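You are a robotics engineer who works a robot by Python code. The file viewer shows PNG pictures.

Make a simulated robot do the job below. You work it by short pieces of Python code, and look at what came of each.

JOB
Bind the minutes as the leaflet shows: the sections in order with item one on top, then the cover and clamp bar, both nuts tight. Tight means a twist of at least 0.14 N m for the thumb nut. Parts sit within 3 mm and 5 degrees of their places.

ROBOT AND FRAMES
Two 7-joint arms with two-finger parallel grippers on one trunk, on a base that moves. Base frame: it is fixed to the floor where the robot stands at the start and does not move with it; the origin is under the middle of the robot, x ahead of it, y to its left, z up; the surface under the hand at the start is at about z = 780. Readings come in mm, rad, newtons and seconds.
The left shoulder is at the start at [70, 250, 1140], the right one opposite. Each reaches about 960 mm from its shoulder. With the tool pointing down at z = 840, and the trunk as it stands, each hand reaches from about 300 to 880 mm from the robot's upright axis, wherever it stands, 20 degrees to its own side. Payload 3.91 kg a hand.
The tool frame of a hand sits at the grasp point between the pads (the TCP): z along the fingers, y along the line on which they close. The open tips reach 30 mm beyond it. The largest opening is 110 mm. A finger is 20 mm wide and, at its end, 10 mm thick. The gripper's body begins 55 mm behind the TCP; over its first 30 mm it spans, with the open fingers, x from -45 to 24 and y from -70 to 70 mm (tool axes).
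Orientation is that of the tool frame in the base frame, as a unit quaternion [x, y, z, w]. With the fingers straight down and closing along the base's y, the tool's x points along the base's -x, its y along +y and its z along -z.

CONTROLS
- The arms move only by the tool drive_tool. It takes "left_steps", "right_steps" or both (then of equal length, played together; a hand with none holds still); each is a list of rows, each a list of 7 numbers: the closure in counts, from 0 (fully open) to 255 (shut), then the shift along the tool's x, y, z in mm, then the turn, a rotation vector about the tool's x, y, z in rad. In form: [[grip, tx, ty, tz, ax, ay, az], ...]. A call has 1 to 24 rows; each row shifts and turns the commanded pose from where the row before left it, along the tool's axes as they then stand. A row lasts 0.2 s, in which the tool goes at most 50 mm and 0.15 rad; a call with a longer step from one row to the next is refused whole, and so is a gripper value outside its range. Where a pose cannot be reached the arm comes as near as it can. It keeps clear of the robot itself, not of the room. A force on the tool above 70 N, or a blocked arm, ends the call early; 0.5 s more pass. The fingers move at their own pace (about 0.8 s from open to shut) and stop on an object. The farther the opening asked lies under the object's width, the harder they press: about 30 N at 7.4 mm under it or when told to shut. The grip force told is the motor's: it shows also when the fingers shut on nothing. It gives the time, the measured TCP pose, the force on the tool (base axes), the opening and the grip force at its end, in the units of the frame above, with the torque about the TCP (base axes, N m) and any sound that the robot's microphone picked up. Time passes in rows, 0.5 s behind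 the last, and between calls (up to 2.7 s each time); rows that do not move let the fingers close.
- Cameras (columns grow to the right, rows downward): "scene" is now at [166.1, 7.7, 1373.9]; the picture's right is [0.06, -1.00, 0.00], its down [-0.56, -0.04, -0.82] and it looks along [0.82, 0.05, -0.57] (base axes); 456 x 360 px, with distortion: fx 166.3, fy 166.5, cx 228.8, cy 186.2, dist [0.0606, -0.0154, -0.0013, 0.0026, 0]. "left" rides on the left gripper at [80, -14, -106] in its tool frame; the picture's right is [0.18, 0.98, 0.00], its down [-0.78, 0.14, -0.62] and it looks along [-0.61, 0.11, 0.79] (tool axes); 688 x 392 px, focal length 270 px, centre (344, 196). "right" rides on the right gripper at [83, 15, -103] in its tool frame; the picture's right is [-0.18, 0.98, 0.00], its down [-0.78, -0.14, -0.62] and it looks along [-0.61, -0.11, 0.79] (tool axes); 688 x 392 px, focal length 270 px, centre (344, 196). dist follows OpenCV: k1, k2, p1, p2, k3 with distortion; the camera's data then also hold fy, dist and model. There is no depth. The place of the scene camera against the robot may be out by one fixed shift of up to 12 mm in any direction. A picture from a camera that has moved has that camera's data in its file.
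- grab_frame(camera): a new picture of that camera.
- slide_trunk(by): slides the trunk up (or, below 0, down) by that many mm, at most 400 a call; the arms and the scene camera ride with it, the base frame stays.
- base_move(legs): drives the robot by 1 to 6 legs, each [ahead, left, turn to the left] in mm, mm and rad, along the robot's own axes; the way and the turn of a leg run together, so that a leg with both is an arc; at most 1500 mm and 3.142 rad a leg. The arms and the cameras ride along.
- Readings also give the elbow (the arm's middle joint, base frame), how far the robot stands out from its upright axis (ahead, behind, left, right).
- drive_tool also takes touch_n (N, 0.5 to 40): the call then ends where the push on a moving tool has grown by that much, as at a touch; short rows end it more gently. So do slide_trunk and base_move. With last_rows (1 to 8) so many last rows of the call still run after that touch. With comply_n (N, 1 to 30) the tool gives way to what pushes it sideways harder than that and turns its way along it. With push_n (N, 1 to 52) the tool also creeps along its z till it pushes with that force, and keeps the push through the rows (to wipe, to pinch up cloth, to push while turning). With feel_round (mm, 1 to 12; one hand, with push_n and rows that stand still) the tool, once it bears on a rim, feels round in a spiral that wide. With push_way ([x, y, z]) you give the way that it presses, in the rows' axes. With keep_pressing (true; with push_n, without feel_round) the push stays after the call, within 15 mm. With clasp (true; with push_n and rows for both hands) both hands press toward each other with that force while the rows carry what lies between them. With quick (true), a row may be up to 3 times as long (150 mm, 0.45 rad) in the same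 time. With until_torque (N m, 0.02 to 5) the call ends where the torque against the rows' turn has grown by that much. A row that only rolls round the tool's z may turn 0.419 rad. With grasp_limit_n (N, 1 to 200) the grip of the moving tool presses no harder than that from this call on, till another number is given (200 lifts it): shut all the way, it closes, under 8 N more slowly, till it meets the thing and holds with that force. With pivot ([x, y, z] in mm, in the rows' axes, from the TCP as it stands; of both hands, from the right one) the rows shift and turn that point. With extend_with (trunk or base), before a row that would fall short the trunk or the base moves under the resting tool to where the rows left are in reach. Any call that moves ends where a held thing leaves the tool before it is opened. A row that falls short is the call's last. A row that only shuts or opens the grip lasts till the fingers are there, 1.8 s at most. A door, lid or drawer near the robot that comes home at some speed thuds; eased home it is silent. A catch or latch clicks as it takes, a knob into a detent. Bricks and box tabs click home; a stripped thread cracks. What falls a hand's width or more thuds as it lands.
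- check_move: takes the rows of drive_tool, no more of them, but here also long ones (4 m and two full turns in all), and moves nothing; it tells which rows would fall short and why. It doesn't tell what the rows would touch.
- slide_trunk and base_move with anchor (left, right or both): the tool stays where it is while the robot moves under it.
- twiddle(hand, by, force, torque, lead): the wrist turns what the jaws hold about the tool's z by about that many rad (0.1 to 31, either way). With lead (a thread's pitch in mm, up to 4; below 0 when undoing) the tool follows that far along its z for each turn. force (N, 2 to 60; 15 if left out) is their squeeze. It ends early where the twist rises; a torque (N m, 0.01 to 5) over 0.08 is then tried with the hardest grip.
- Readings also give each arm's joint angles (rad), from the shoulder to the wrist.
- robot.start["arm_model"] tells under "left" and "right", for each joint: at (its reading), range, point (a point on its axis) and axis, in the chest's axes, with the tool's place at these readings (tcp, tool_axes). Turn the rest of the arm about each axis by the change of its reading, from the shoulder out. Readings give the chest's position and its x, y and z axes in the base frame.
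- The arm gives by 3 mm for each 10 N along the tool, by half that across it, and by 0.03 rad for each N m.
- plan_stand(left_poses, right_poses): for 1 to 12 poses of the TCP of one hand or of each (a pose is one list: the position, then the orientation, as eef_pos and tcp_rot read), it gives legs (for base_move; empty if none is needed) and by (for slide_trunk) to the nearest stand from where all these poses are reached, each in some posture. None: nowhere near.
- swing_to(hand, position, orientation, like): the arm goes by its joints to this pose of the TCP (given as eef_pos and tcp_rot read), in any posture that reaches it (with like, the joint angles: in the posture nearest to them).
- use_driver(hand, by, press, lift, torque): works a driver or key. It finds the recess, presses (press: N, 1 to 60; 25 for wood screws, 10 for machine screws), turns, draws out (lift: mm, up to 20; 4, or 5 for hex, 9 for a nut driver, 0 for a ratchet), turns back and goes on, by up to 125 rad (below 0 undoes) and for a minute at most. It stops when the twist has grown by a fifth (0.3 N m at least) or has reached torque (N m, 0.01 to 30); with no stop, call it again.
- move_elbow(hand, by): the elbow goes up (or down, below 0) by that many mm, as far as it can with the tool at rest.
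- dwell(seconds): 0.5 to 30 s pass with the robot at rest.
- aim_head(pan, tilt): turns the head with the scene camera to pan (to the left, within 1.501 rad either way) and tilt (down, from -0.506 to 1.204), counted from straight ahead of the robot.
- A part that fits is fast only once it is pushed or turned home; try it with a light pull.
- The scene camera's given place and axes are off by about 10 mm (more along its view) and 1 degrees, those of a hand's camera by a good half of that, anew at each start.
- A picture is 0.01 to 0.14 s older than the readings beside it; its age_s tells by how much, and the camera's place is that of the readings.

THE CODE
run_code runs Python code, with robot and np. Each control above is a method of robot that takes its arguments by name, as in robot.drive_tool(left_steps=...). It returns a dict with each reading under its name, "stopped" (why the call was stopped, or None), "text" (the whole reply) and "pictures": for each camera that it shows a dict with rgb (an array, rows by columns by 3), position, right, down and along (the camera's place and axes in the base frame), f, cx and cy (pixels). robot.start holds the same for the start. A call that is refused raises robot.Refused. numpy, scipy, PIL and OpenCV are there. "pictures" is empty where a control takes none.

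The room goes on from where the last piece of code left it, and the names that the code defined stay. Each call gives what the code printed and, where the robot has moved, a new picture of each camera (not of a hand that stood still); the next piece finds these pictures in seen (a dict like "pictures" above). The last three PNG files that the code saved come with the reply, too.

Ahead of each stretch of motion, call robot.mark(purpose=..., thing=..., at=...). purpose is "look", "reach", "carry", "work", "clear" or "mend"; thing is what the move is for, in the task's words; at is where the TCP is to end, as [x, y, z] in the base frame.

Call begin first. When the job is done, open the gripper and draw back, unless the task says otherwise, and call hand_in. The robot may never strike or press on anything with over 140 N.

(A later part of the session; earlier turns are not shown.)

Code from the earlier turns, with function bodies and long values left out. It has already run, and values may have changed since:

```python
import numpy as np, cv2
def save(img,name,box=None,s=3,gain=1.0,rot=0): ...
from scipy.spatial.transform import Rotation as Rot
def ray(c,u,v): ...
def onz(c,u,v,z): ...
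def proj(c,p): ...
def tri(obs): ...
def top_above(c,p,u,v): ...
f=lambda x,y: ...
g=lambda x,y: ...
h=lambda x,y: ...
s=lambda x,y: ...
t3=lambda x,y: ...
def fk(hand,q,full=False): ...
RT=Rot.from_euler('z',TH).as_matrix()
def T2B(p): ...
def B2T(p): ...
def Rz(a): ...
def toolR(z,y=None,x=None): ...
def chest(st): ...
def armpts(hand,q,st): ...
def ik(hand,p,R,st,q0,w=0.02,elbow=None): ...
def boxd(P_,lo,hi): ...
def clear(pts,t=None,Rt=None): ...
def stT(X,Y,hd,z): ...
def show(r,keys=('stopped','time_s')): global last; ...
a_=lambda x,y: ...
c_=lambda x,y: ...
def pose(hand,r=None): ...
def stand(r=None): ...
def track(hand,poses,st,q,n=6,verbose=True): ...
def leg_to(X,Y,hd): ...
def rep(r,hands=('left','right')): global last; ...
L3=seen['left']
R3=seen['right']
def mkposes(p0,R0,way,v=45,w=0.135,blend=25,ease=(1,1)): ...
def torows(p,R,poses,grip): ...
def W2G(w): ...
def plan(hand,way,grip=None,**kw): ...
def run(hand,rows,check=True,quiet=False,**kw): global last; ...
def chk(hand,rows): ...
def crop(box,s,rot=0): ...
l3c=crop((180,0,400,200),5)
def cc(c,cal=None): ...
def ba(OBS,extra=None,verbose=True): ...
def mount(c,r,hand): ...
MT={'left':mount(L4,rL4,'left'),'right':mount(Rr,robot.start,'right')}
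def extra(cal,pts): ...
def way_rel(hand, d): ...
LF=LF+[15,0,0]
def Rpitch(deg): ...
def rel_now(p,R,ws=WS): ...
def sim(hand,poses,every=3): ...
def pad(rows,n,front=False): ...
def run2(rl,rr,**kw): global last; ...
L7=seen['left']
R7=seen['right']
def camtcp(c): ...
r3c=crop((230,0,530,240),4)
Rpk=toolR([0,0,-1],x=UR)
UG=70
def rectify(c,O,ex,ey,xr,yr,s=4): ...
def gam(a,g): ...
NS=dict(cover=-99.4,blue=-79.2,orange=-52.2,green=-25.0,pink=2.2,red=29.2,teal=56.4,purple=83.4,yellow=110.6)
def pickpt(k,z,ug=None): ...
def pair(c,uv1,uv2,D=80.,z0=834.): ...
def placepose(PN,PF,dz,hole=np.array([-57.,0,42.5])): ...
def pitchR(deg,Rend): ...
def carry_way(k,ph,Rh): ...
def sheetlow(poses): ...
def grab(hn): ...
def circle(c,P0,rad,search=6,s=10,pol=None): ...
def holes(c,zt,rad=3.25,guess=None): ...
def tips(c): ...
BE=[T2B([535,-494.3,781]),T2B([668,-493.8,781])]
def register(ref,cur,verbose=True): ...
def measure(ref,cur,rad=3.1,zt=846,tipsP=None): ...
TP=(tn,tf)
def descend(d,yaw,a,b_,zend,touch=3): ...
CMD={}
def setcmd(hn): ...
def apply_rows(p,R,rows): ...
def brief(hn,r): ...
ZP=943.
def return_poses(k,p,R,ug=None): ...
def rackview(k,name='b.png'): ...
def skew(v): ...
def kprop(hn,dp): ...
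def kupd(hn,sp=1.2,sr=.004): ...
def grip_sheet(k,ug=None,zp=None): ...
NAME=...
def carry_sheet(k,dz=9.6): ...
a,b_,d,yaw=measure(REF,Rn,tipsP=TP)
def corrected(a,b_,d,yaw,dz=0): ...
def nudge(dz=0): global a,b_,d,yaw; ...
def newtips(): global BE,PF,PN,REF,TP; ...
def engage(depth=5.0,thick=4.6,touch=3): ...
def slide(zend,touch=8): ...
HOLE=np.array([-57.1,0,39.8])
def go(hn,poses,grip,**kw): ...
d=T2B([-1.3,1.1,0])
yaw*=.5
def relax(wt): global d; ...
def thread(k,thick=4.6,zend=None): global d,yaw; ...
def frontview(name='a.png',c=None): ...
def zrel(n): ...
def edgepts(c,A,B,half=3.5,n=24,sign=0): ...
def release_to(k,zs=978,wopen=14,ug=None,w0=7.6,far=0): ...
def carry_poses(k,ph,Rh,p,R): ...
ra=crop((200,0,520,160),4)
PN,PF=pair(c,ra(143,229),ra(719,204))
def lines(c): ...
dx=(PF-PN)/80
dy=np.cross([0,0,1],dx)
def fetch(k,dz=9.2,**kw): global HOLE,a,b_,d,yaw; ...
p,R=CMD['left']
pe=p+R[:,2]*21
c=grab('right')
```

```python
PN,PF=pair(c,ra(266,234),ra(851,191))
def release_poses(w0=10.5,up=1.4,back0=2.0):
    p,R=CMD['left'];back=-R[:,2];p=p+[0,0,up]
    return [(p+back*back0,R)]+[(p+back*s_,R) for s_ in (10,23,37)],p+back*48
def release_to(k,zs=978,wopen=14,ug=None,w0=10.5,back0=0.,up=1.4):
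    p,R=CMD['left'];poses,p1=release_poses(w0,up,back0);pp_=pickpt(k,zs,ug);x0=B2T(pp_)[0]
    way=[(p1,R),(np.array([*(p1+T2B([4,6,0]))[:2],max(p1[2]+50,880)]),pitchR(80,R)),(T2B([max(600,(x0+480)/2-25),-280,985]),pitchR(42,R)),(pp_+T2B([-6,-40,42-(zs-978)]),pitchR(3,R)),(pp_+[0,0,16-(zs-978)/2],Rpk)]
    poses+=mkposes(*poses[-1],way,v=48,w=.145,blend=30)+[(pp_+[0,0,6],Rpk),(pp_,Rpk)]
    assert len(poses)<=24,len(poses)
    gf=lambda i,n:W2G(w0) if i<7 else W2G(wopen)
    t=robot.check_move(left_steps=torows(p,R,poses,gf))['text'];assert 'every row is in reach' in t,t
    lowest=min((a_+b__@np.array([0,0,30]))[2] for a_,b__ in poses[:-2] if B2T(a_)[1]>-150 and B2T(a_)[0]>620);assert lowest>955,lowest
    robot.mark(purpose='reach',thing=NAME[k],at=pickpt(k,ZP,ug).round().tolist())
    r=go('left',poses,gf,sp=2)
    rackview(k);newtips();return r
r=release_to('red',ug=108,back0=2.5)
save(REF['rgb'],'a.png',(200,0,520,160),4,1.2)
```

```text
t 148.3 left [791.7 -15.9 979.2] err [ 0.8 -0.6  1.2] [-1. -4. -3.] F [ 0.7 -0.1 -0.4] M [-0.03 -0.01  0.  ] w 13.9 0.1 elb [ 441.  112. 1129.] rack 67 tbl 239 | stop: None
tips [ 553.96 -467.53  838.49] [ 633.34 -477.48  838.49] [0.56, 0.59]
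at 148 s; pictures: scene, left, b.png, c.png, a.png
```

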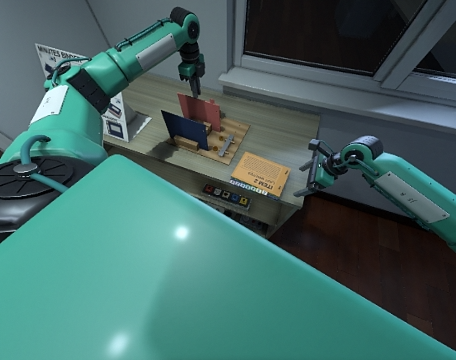

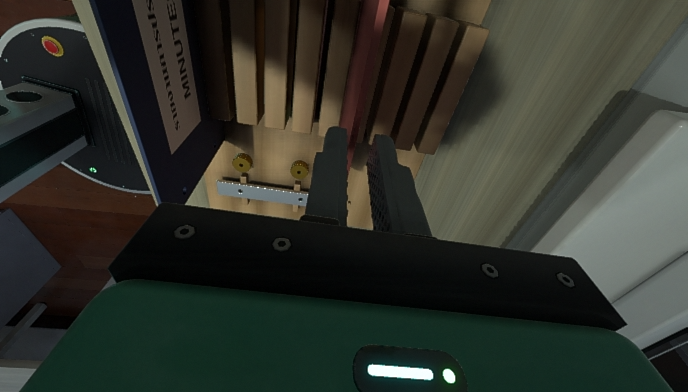

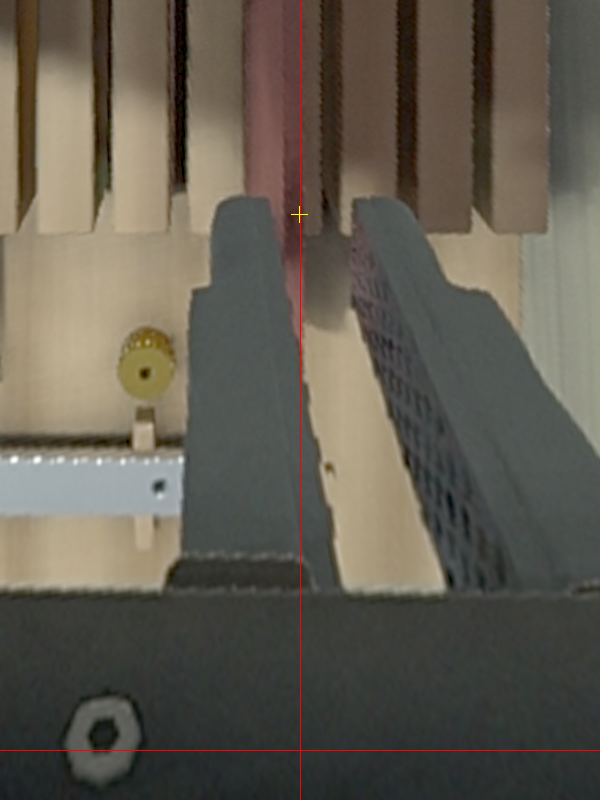

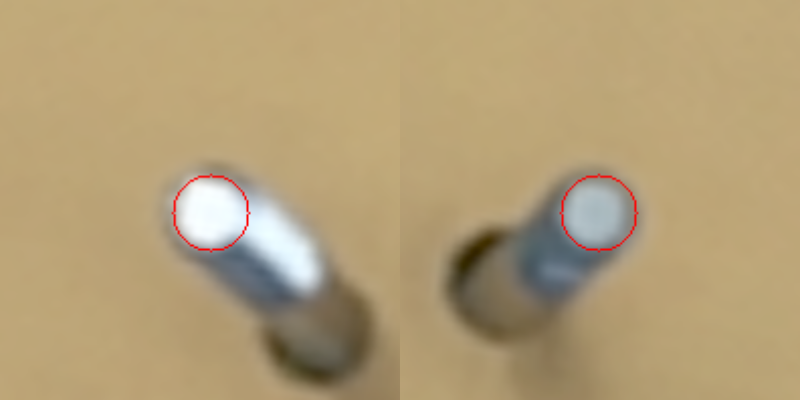

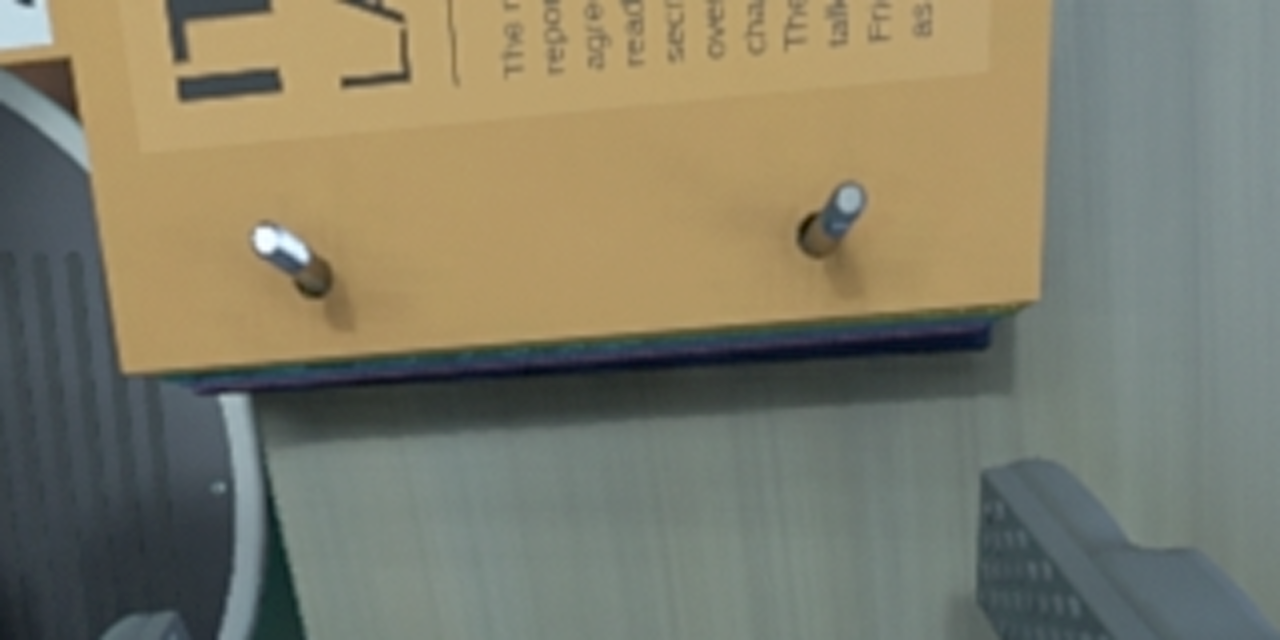

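```python
Lred=grab('left')
fetch('red',ug=108);relax(.6)
r=thread('red')
```

```text
t 149.6 left [792.3 -15.  943.4] err [1.4 0.3 0.4] [-4. -2. -4.] F [0.  0.6 1. ] M [ 0.   -0.01 -0.04] w 4.0 29.3 elb [ 439.  112. 1116.] rack 31 tbl 203 | stop: None
t 154.8 left [ 524.3 -368.8  848. ] err [-0.6  0.8  0.3] [ 2. -0.  5.] F [ 0.4  0.6 -1.1] M [0.   0.08 0.01] w 3.9 30.0 elb [402.  10. 931.] rack 142 tbl 36 | stop: None
reg [ 0.21 -0.36  0.29] 0.0015 res [-0.03  0.03  0.01 -0.    0.02 -0.03] rms [0.07, 0.05, 0.06, 0.08, 0.06, 0.05]
holes [ 553.49 -467.25  848.43] [ 632.95 -476.58  848.43] score [0.85, 0.73] shift [ 0.43 -0.59 -9.94] yaw deg -0.45
aim shift [ 0.07 -0.13]
t 156.3 left [ 527.1 -368.2  836. ] err [1.4 0.9 0.2] [ 4. -2.  2.] F [-0.3 -0.1 -1.1] M [0.03 0.09 0.02] w 3.9 30.0 elb [404.  11. 929.] rack 142 tbl 30 | stop: None
tip scores [0.57, 0.68]
at 156 s; pictures: scene, left, a.png, b.png
```

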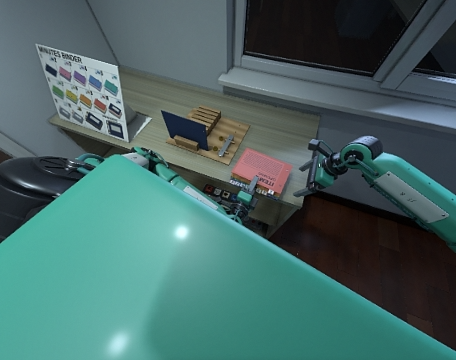

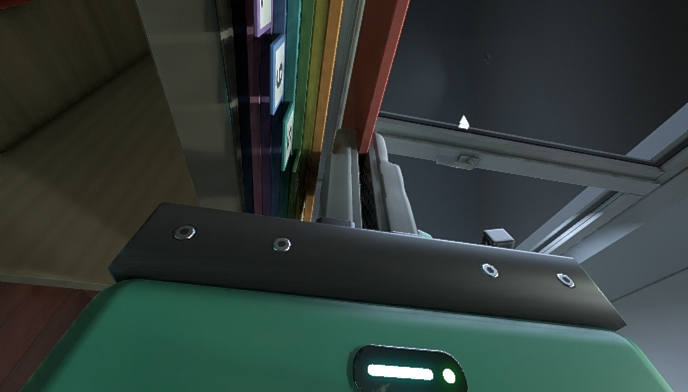

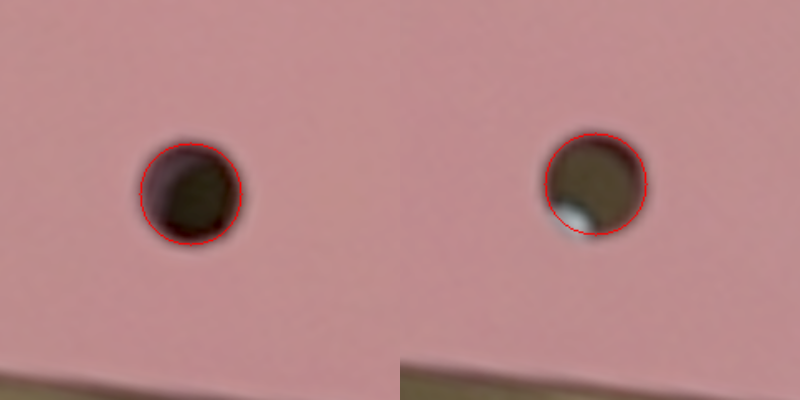

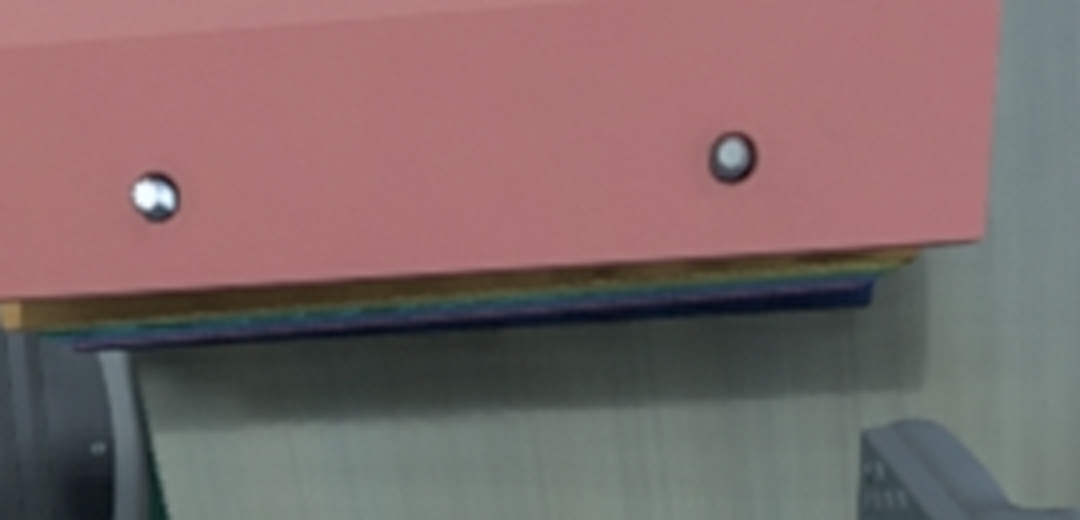

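```python
NS['cover']=-105.6
r=release_to('cover',ug=108,up=-.3,wopen=21)
save(REF['rgb'],'a.png',(200,0,520,160),4,1.2)
```

```text
t 161.1 left [654.4  -7.5 977.4] err [-1.9  0.3 -0.6] [ 0. -3.  2.] F [-0.2 -0.3 -0.2] M [-0.04  0.01 -0.01] w 20.6 0.0 elb [ 333.  188. 1160.] rack 65 tbl 237 | stop: None
tips [ 553.91 -467.46  838.47] [ 633.29 -477.44  838.47] [0.57, 0.58]
at 161 s; pictures: scene, left, b.png, c.png, a.png
```

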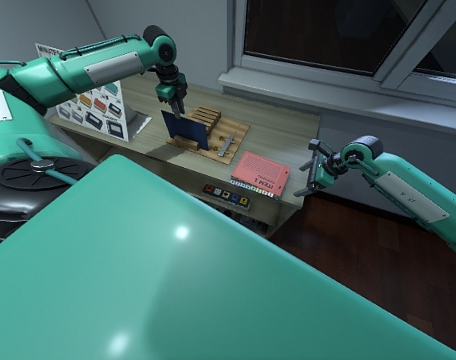

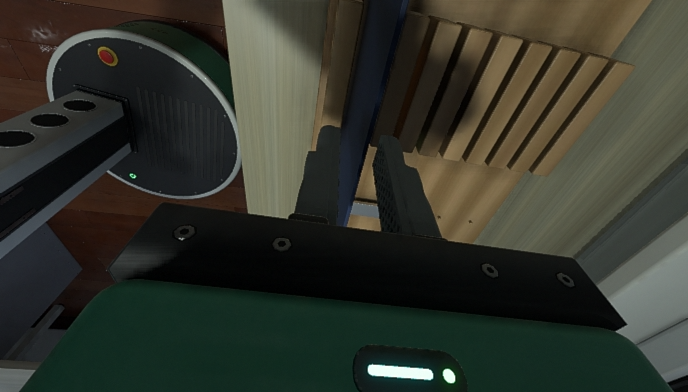

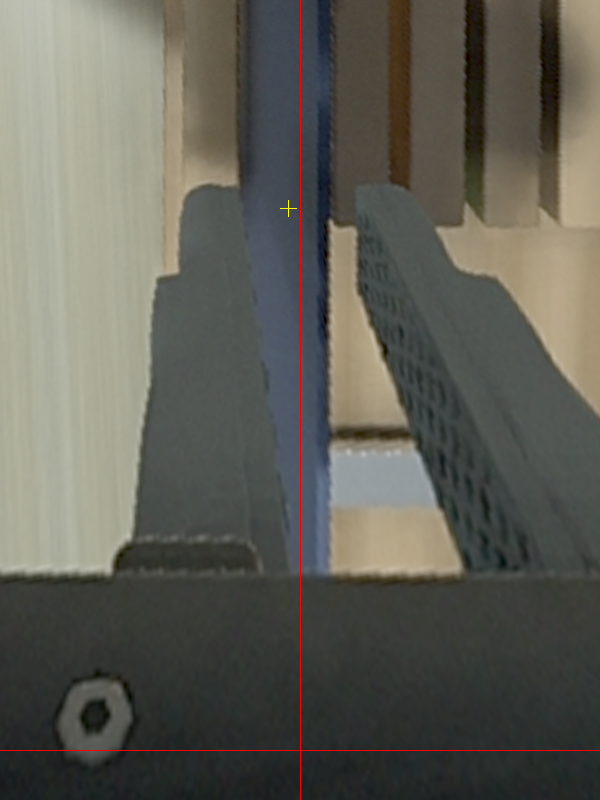

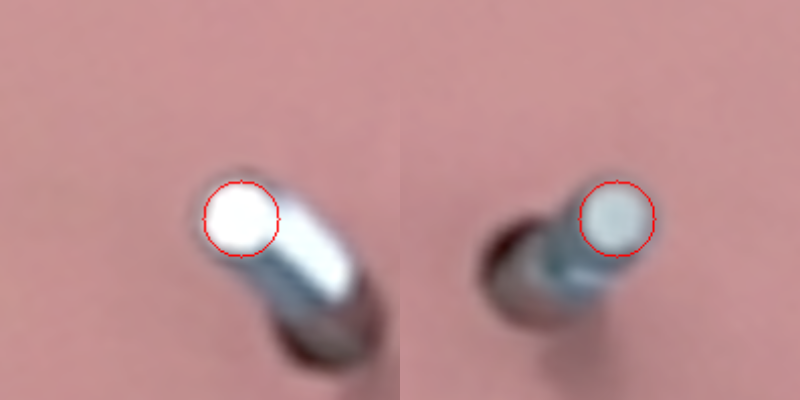

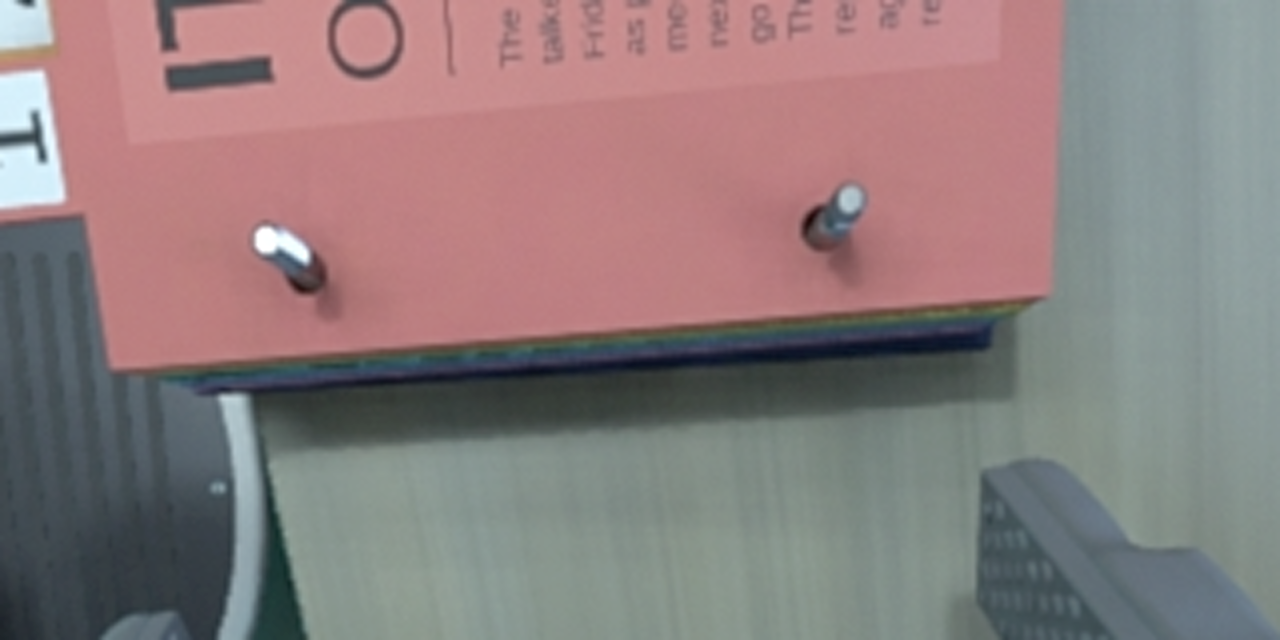

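```python
fetch('cover',ug=108,dz=8.4);relax(.6)
save(grab('right')['rgb'],'b.png',(200,0,520,160),4,1.4)
```

```text
t 163.2 left [657.   -7.4 944.2] err [0.7 0.4 1.2] [-1. -1.  2.] F [0.3 0.8 0.3] M [-0.02  0.04  0.  ] w 2.0 29.9 elb [ 337.  188. 1156.] rack 32 tbl 204 | stop: None
t 168.3 left [ 526.2 -368.3  847.2] err [1.1 1.2 0.3] [-2.  4.  1.] F [ 0.1  0.1 -1.8] M [-0.01  0.06  0.02] w 2.0 30.3 elb [422.   5. 943.] rack 123 tbl 34 | stop: None
reg [1.19 1.16 1.82] 0.0019 res [ 0.05 -0.04  0.    0.03 -0.02 -0.02] rms [0.11, 0.03, 0.07, 0.06, 0.05, 0.05]
holes [ 554.1  -467.59  846.  ] [ 633.51 -477.29  846.  ] score [0.72, 0.72] shift [-0.21 -0.01 -7.52] yaw deg -0.20
aim shift [0.45 0.73]
at 168 s; pictures: scene, left, a.png, b.png
```

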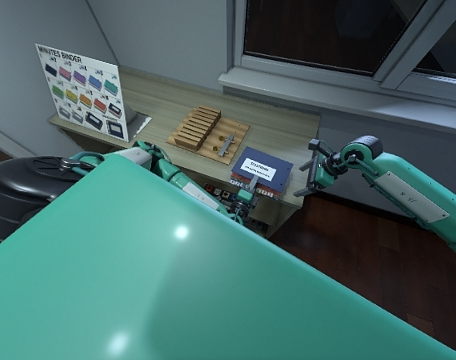

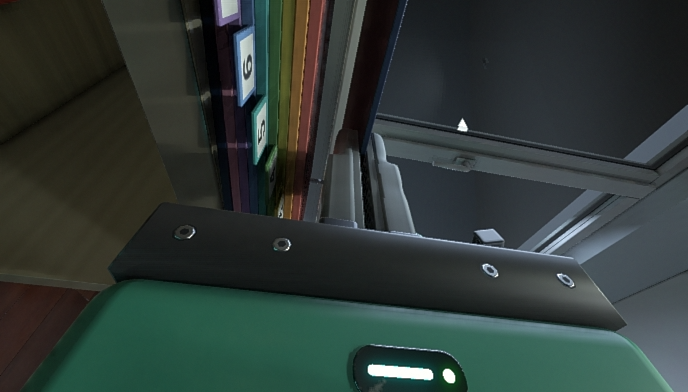

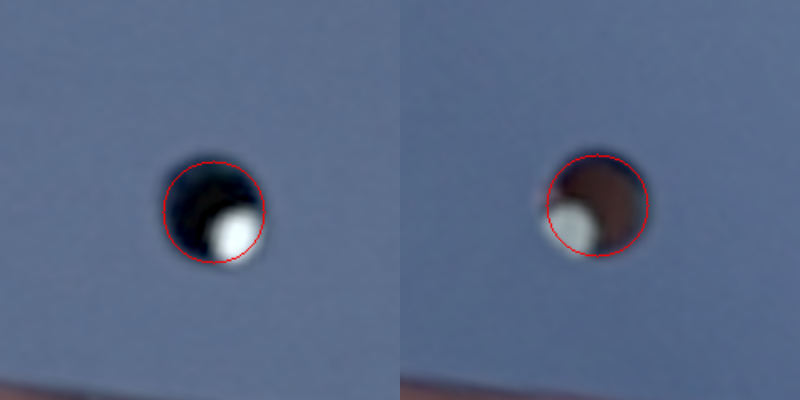

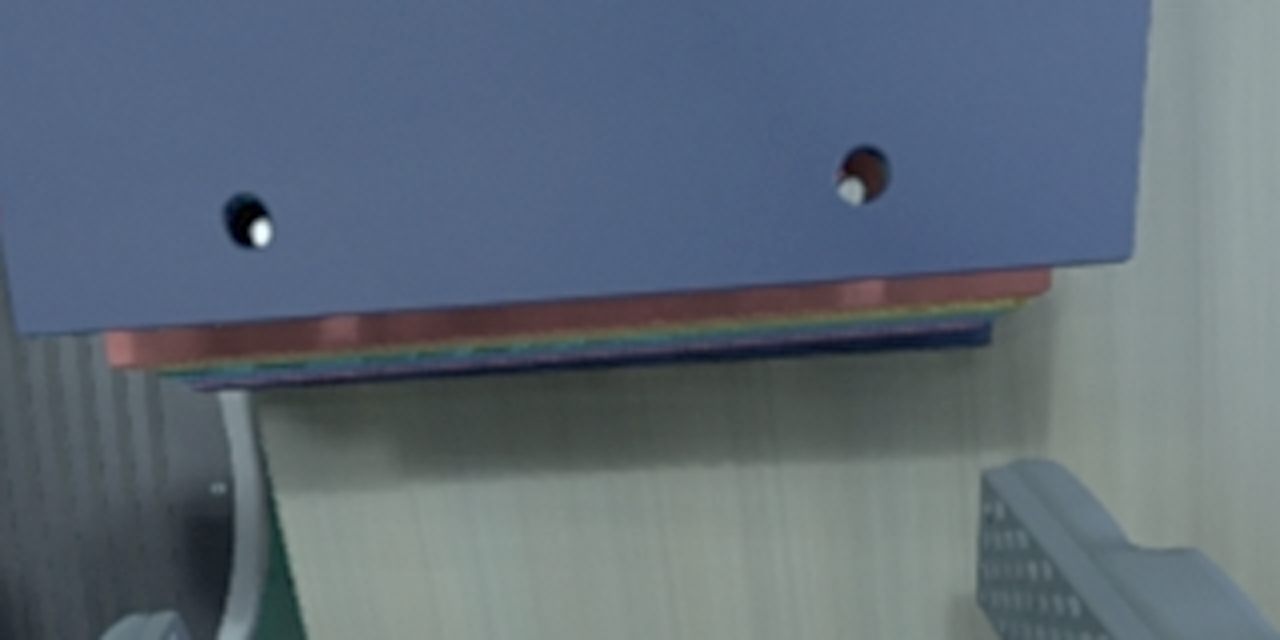

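```python
robot.mark(purpose='work',thing='cover',at=[*pose('left')[0][:2].round().tolist(),836])
d=T2B([.2,.3,0]);yaw*=.7
r,c=engage(depth=6.2,thick=2.5,touch=2.5)
frontview('c.png')
```

```text
t 169.7 left [ 527.3 -368.   835.2] err [ 1.6  0.9 -1. ] [-2.  2.  1.] F [ 0.5 -0.4 -0.4] M [-0.    0.04 -0.13] w 2.0 29.7 elb [421.   2. 937.] rack 126 tbl 30 | stop: None
tip scores [0.58, 0.76]
tcp by cam [ 528.01 -366.54  836.84]
at 170 s; pictures: scene, left, b.png, c.png
```

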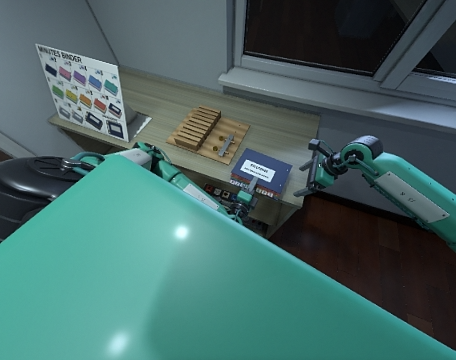

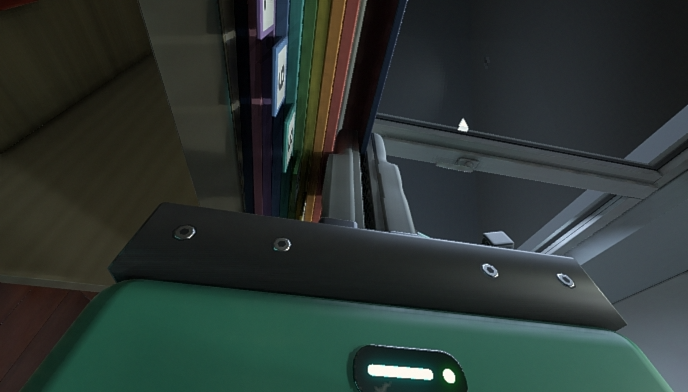

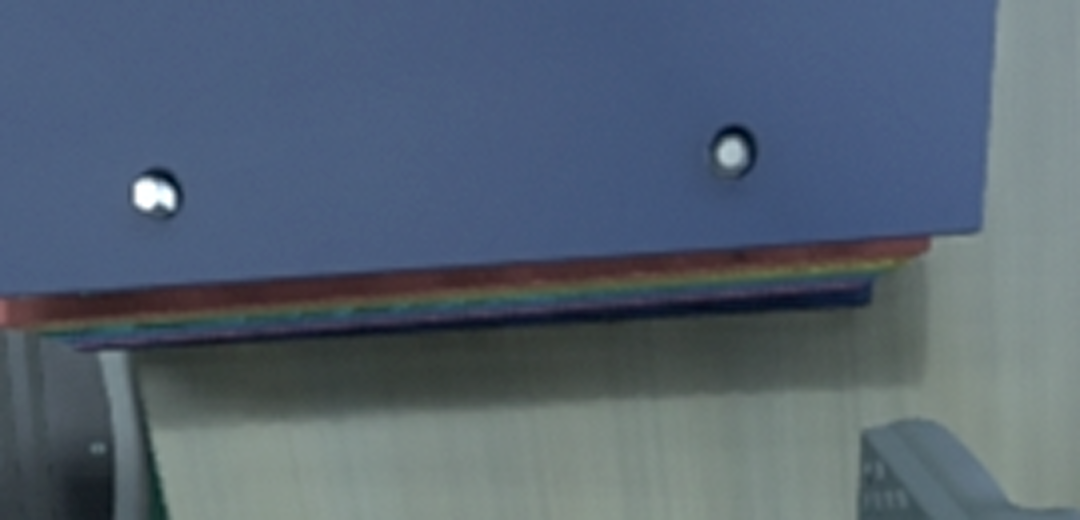

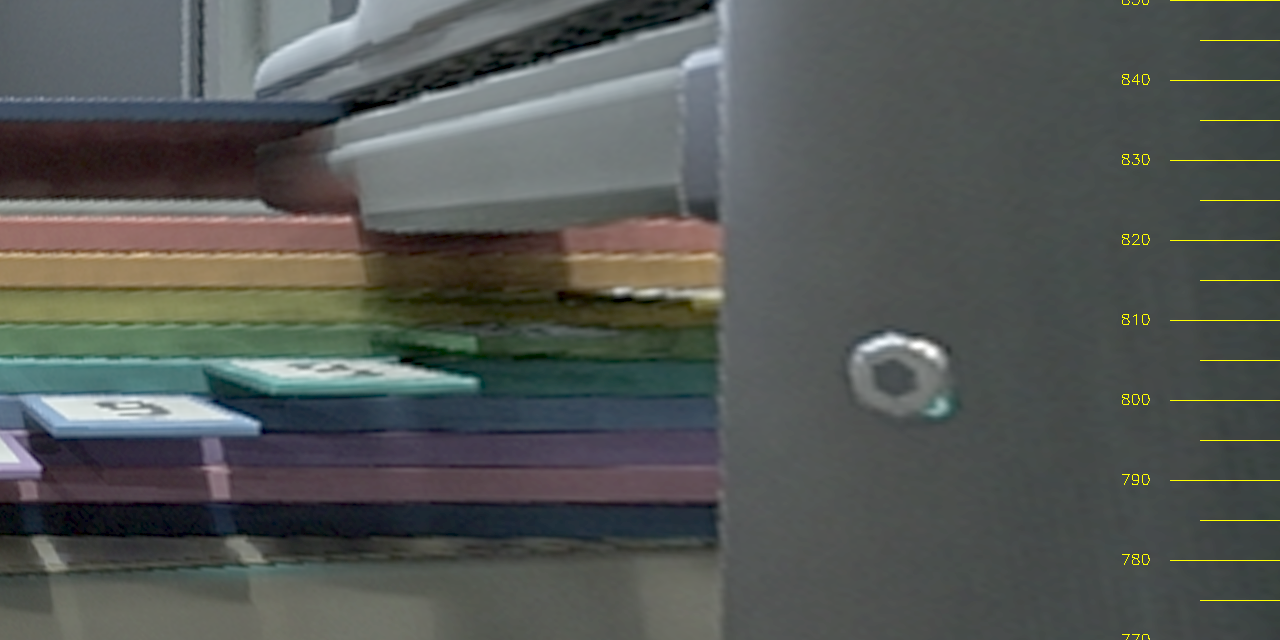

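```python
save(Lred['rgb'],'a.png',(205,140,325,220),11,1.8)
save(R7['rgb'],'b.png',(310,5,420,90),12,1.8)
save(L7['rgb'],'c.png',(270,85,380,140),12,1.5)
```

```text
at 170 s; pictures: a.png, b.png, c.png
```

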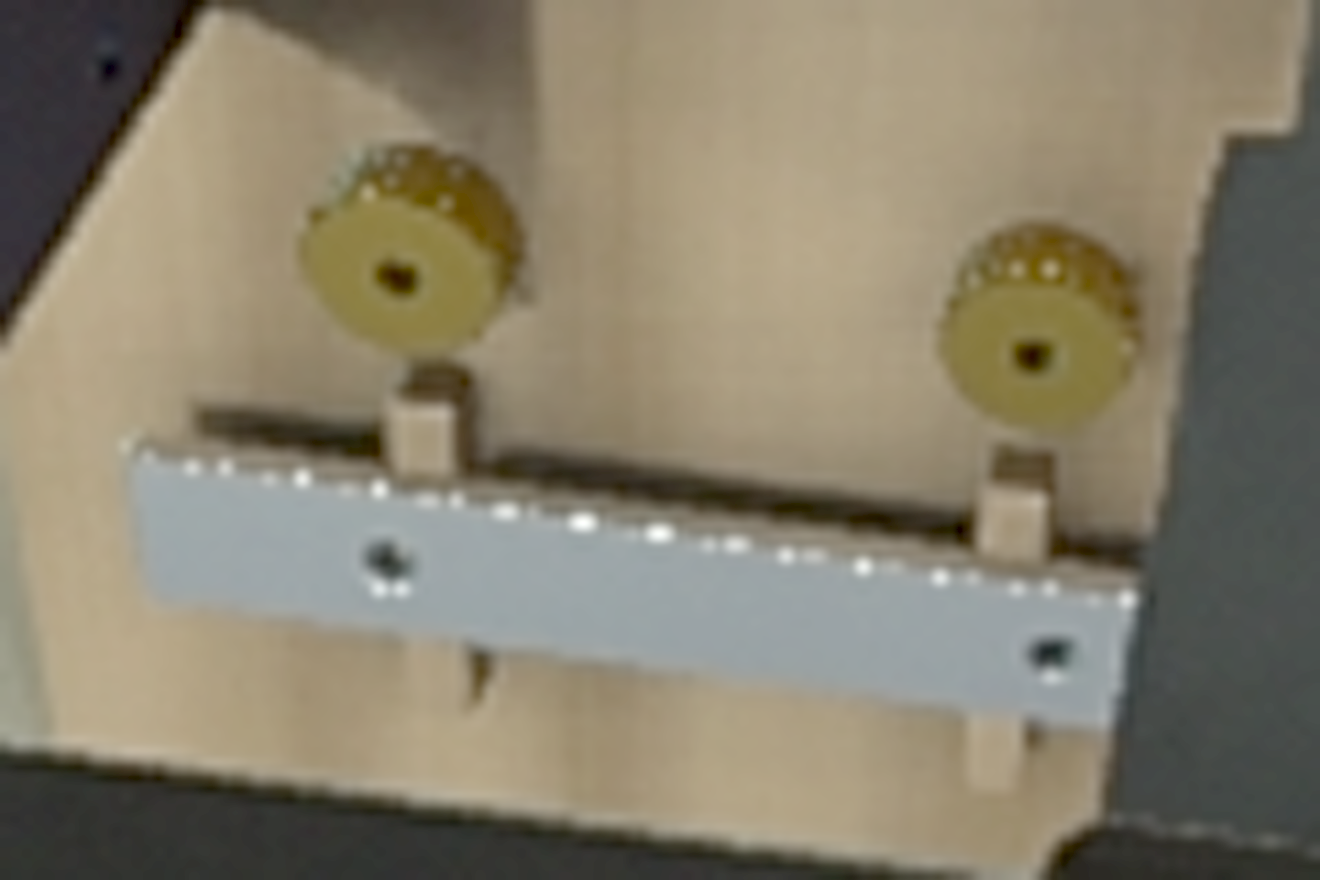

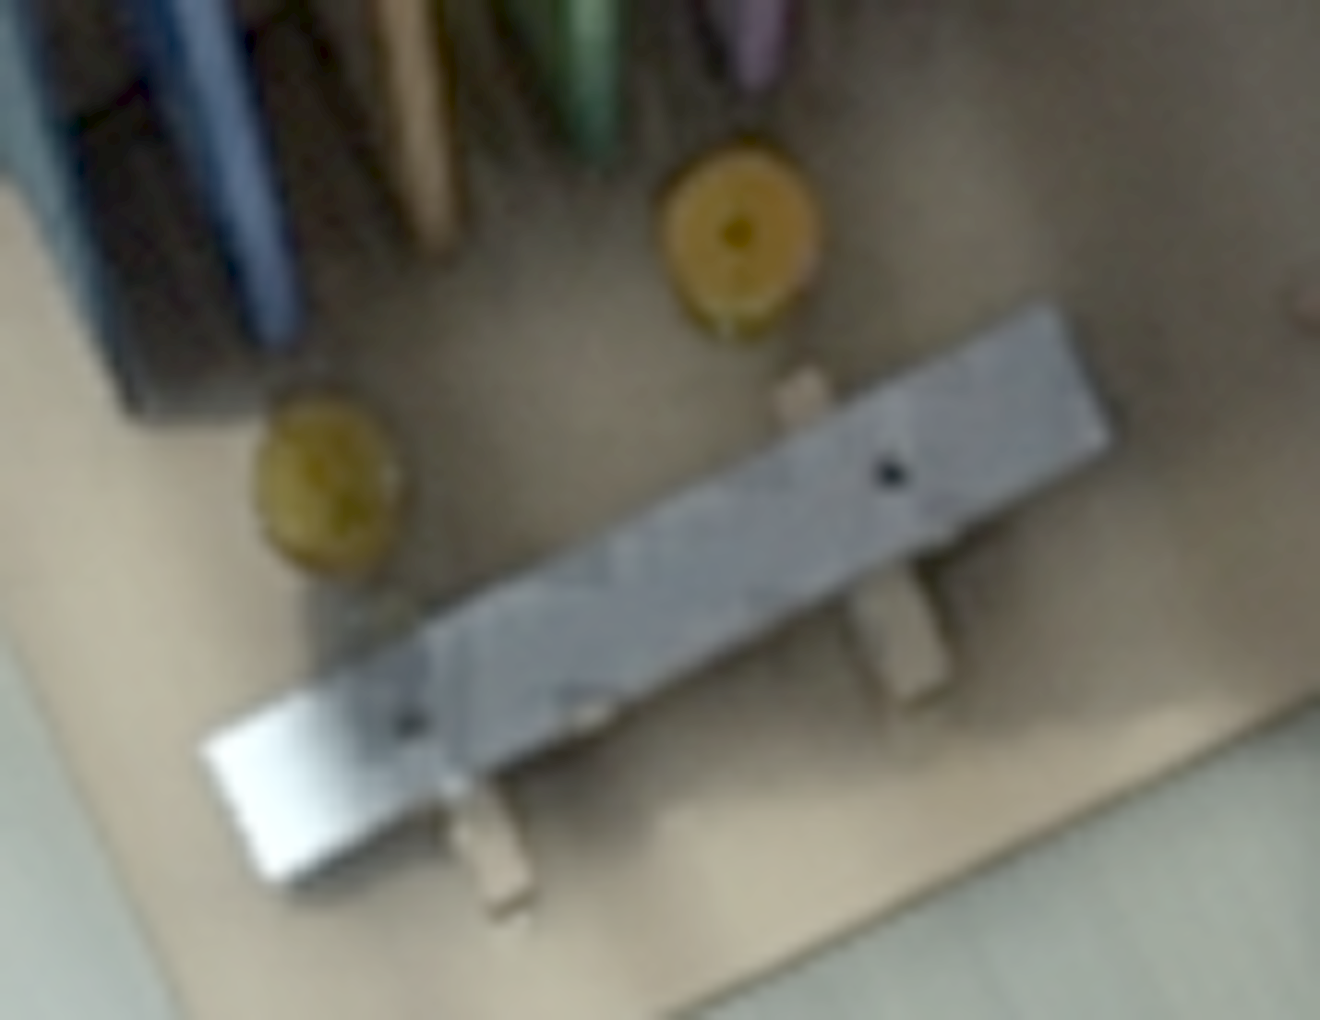

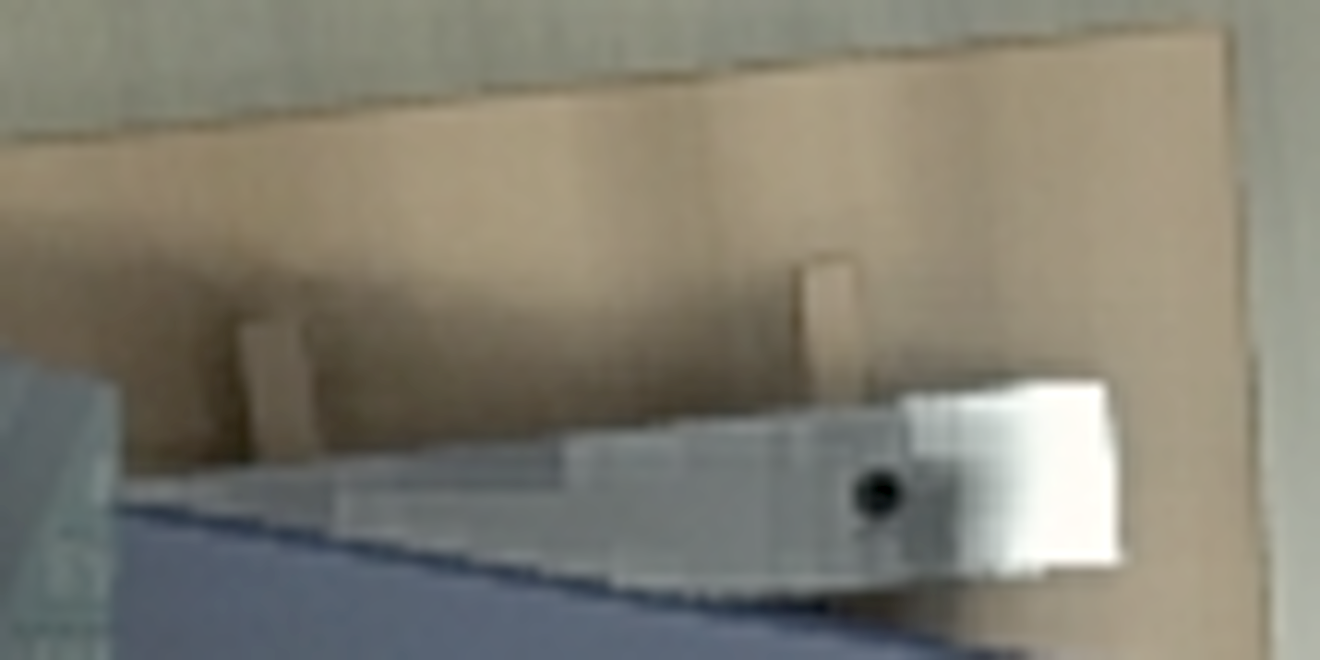

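```python
la=crop((205,140,325,220),11);r7=crop((310,5,420,90),12);l7=crop((270,85,380,140),12)
FEAT={'bh1':[(Lred,*la(388,566)),(R7,*r7(410,724)),(L7,*l7(878,495)),(R3,*r3c(776,222))],'bh2':[(Lred,*la(1051,656)),(R7,*r7(889,473)),(R3,*r3c(846,357)),(L3,*l3c(204,127))],
'nut1':[(Lred,*la(398,276)),(R7,*r7(322,474)),(R3,*r3c(853,170))],'nut2':[(Lred,*la(1033,356)),(R7,*r7(738,230)),(R3,*r3c(916,294)),(L3,*l3c(290,79))]}
FP={}
for k,o in FEAT.items():
    FP[k],e=tri([(cc(c),u,v) for c,u,v in o]);print(k,B2T(FP[k]),e)
print('pair',[B2T(x) for x in pair(Lred,la(388,566),la(1051,656))],[B2T(x) for x in pair(R7,r7(410,724),r7(889,473))])
k=cc(R7);cs=[onz(k,*r7(*xy),805) for xy in ((200,745),(275,885),(1110,437),(1048,300))];print('bar corners',[B2T(x)[:2].round(1).tolist() for x in cs],np.linalg.norm(cs[0]-cs[1]),np.linalg.norm(cs[2]-cs[1]))
k=cc(Lred);print('nut dia',np.linalg.norm(onz(k,*la(938,340),802)-onz(k,*la(1137,365),802)))
e0=onz(k,*la(1040,283),802);o_,d_=ray(k,*la(1045,222));print('nut side',B2T(top_above(k,e0,*la(1045,222))))
e0=onz(k,*la(740,545),805);print('bar side',B2T(top_above(k,e0,*la(742,525))))
e0=onz(k,*la(1015,485),800);print('rib',B2T(e0),B2T(top_above(k,e0,*la(1020,448))))
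```

```text
bh1 [ 665.37 -181.3   801.3 ] [0.9, 1.3, 0.2, 1.5]
bh2 [ 744.95 -185.36  801.52] [1.0, 1.2, 1.5, 0.0]
nut1 [ 670.46 -141.24  798.2 ] [0.6, 1.6, 1.8]
nut2 [ 741.63 -142.61  798.63] [1.0, 1.8, 2.2, 0.3]
pair [array([ 665.93, -182.3 ,  800.58]), array([ 745.82, -186.53,  800.58])] [array([ 665.73, -179.41,  799.77]), array([ 745.63, -183.44,  799.77])]
bar corners [[635.8, -168.0], [636.1, -191.9], [774.8, -197.1], [775.6, -175.4]] 23.917578793908476 138.74466096856955
nut dia 22.524640191417006
nut side [ 742.5  -130.5   789.68]
bar side [ 708.88 -169.92  801.39]
rib [ 740.92 -160.91  800.  ] [ 740.54 -160.85  792.72]
at 170 s; pictures: none, as the robot has not moved
```

```python
bdir=T2B([80,-4.1,0]);bdir/=np.linalg.norm(bdir)
Rbar=toolR([0,0,-1],x=-bdir);bc=T2B([705.5,-183.8,0])
p,R=CMD['left'];poses,p1=release_poses(7.6,2.6,0)
def Rmid(Ra,Rb,s): return Ra@Rot.from_rotvec(Rot.from_matrix(Ra.T@Rb).as_rotvec()*s).as_matrix()
way=[(p1,R),(p1+T2B([6,4,55]),Rmid(R,Rbar,.1)),(T2B([610,-290,935]),Rmid(R,Rbar,.55)),(bc+T2B([-8,-10,900]),Rmid(R,Rbar,.97)),(bc+[0,0,872],Rbar)]
poses+=mkposes(*poses[-1],way,v=48,w=.145,blend=30)+[(bc+[0,0,864],Rbar),(bc+[0,0,858],Rbar)]
print(len(poses));sim('left',poses,3)
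gf=lambda i,n:W2G(7.6) if i<7 else W2G(min(40,7.6+(i-6)*5))
rowsL=torows(p,R,poses,gf)
g_=np.radians(60);Robs2=toolR(T2B([0,np.sin(g_),-np.cos(g_)]),x=T2B([0,1,0]))
pobs2=T2B([593,-652,965])-Robs2@cc(MT['right'])['position'];print(B2T(pobs2))
pr,Rr_=pose('right');posesR=mkposes(pr,Rr_,[(pobs2,Robs2)],v=20,w=.09);sim('right',posesR,3)
rowsR=pad(torows(pr,Rr_,posesR,0),len(posesR)+7,front=True);rowsR=pad(rowsR,len(rowsL))
print(robot.check_move(left_steps=rowsL[:24],right_steps=rowsR[:24])['text'])
```

```text
23
   2 [ 503. -366.  839.] e0 [ 0.64  0.62 -1.83  2.09 -1.04 -1.75  0.21] [415.   3. 931.]
   5 [ 485. -358.  888.] e0 [ 0.61  0.6  -1.73  2.27 -0.93 -1.89  0.14] [410.  -3. 923.]
   8 [ 537. -330.  911.] e0 [ 0.59  0.62 -1.39  2.33 -0.52 -1.96  0.25] [409.   1. 925.]
   11 [ 591. -300.  929.] e0 [ 0.52  0.57 -0.95  2.29 -0.13 -2.01  0.27] [399. -12. 909.]
   14 [ 636. -262.  925.] e0 [ 0.72  0.71 -0.92  2.14  0.46 -1.97  0.62] [440.  29. 976.]
   17 [ 676. -217.  909.] e0 [ 0.67  0.72 -0.68  1.91  0.77 -1.93  0.67] [430.  37. 972.]
   20 [ 706. -184.  872.] e0 [ 0.64  0.71 -0.56  1.69  0.92 -1.87  0.65] [423.  36. 964.]
   22 [ 706. -184.  858.] e0 [ 0.62  0.7  -0.57  1.67  0.91 -1.84  0.65] [420.  35. 960.]
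  worst {'leaf': 239, 'rack': -25, 'table': 32, 'back': 319, 'lwall': 637}
[ 580.05 -597.05  851.02]
   2 [ 586. -556.  868.] e0 [ 0.98  0.63 -1.25  1.75 -1.62  1.15 -0.8 ] [ 330. -933. 1021.]
   5 [ 583. -580.  858.] e0 [ 0.83  0.69 -1.13  1.69 -1.38  1.05 -1.08] [ 288. -948.  995.]
   8 [ 580. -597.  851.] e0 [ 0.72  0.71 -1.03  1.62 -1.19  1.06 -1.3 ] [ 262. -949.  973.]
  worst {'leaf': 749, 'rack': 353, 'table': 106, 'back': 411, 'lwall': 1224}
left hand would fall short: row 17, 18, 19, 20 (row 17: the arm would meet the robot's body; short by 15.0 mm and 0.087 rad; another posture of the arm reaches the last pose; with extend_with the robot looks for a place from which the rows are in reach)
at 170 s; pictures: scene
```

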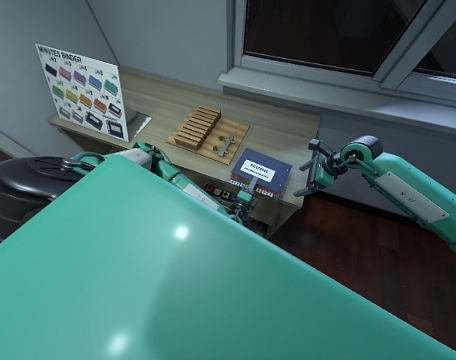

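```python
Rbar=toolR([0,0,-1],x=bdir)
p,R=CMD['left'];poses,p1=release_poses(7.6,2.6,0)
way=[(p1,R),(p1+T2B([6,4,55]),Rmid(R,Rbar,.1)),(T2B([610,-290,930]),Rmid(R,Rbar,.55)),(bc+T2B([-8,-10,900]),Rmid(R,Rbar,.97)),(bc+[0,0,872],Rbar)]
poses+=mkposes(*poses[-1],way,v=48,w=.145,blend=30)+[(bc+[0,0,864],Rbar),(bc+[0,0,858],Rbar)]
print(len(poses));sim('left',poses,3)
def handlow(poses):
    pts=np.array([[x,y,z] for x,y,z in [(10,30,30),(-10,30,30),(10,-30,30),(-10,-30,30),(24,70,-55),(24,-70,-55),(-45,70,-55),(-45,-70,-55),(105,-15,-85),(80,-40,-85),(80,10,-85)]])
    out=[]
    for a_,b__ in poses:
        C=(pts@b__.T+a_)@RT;m=C[:,0]>505
        out.append(int(C[m,2].min()) if m.any() else None)
    print('lowest over table',out)
handlow(poses)
rowsL=torows(p,R,poses,gf);rowsR=pad(pad(torows(pr,Rr_,posesR,0),len(posesR)+7,front=True),len(rowsL))
print(robot.check_move(left_steps=rowsL[:24],right_steps=rowsR[:24])['text'])
```

```text
22
   2 [ 503. -366.  839.] e0 [ 0.64  0.62 -1.83  2.09 -1.04 -1.75  0.21] [415.   3. 931.]
   5 [ 487. -358.  890.] e0 [ 0.72  0.72 -1.85  2.33 -0.9  -1.69 -0.  ] [428.  32. 965.]
   8 [ 542. -327.  911.] e0 [ 1.02  0.97 -1.82  2.43 -0.35 -1.28 -0.22] [ 439.  101. 1072.]
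   11 [ 600. -295.  927.] e0 [ 1.39  1.1  -1.88  2.34  0.38 -0.91 -0.73] [ 435.  132. 1163.]
   14 [ 646. -251.  918.] e0 [ 1.63  1.09 -1.99  2.11  1.11 -0.85 -1.49] [ 443.  128. 1208.]
   17 [ 689. -203.  903.] e0 [ 1.67  0.98 -2.01  1.82  1.52 -1.1  -2.08] [ 473.   98. 1220.]
   20 [ 706. -184.  864.] e0 [ 1.62  0.91 -2.04  1.68  1.56 -1.14 -2.25] [ 492.   77. 1208.]
   21 [ 706. -184.  858.] e0 [ 1.61  0.9  -2.04  1.67  1.55 -1.13 -2.25] [ 493.   76. 1206.]
  worst {'leaf': 227, 'rack': -26, 'table': 32, 'back': 261, 'lwall': 541}
lowest over table [808, 808, 808, 808, 825, 855, 862, 865, 869, 873, 878, 883, 884, 880, 877, 874, 871, 869, 857, 841, 833, 827]
every row is in reach
at 170 s; pictures: scene
```

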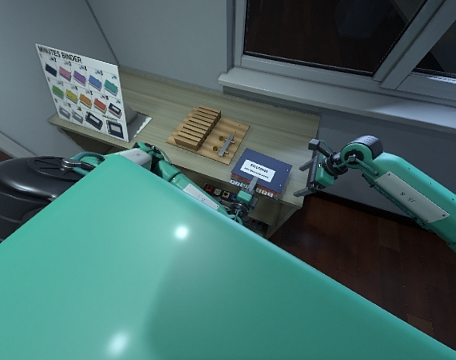

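```python
def clear(pts,t=None,Rt=None):
    S_=[];r_=[]
    for a0,b0,ra_,rb_ in [(pts[1],pts[3],70,70),(pts[3],pts[5],70,55),(pts[5],pts[6],55,50)]:
        for s_ in np.linspace(0,1,14): S_.append(a0+(b0-a0)*s_);r_.append(ra_+(rb_-ra_)*s_)
    if t is not None:
        for l,r0 in [((83,0,-103),30),((-10,45,-75),35),((-10,-45,-75),35),((0,0,-110),45)]: S_.append(t+Rt@np.array(l));r_.append(r0)
    S_=np.array(S_)@RT;r_=np.array(r_)
    d0=dict(leaf=(np.linalg.norm(S_[:,None]-LF[None],axis=2).min(1)-r_).min(),rack=(boxd(S_,(630,-90,780),(890,60,828))-r_).min(),
           table=(boxd(S_,(526,-576,0),(1090,737,781))-r_).min(),back=(1105-S_[:,0]-r_).min(),sill=(boxd(S_,(1040,-1500,850),(1200,5,905))-r_).min(),lwall=(745-S_[:,1]-r_).min())
    return {k:int(v) for k,v in d0.items()}
robot.mark(purpose='reach',thing='clamp bar',at=(bc+[0,0,824]).round().tolist())
r=run2(rowsL,rowsR)
CMD['left']=apply_rows(p,R,rowsL);kprop('left',CMD['left'][0]-p);brief('left',r);kupd('left',1.5);setcmd('right')
Lb=grab('left');Rs=grab('right')
```

```text
t 175.1 stopped None stand [  65. -410.] -10.3 1195.1
left pT [ 705.68 -184.42  859.7 ] xT [0.999, -0.05, -0.002] zT [-0.002, -0.0, -1.0] F [ 0.12 -0.19  0.5 ] M [0.02 0.   0.03] w 40.6 gf 0.1
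   q [ 1.64  0.91 -2.05  1.68  1.57 -1.15 -2.25] elbow [ 487.   76. 1205.] {'leaf': 260, 'rack': 82, 'table': 118, 'back': 286, 'sill': 227, 'lwall': 597}
right pT [ 579.67 -596.83  851.7 ] xT [-0.005, 0.499, 0.867] zT [0.004, 0.867, -0.499] F [ 0.03 -0.3   0.3 ] M [ 0.01  0.02 -0.02] w 109.9 gf 0.0
   q [ 0.74  0.71 -1.04  1.64 -1.19  1.04 -1.29] elbow [ 261. -955.  975.] {'leaf': 883, 'rack': 544, 'table': 99, 'back': 445, 'sill': 380, 'lwall': 1342}
["left joints allow a turn about the tool's z of: [0.698, -5.236]", "right joints allow a turn about the tool's z of: [5.411, -1.745]"]
t 175.1 left [ 705.7 -184.4  859.7] err [ 0.2 -0.6  1.7] [-0.  2.  2.] F [ 0.1 -0.2  0.5] M [0.02 0.   0.03] w 40.6 0.1 elb [ 487.   76. 1205.] rack 82 tbl 118 | stop: None
at 175 s; pictures: scene, right, left
```

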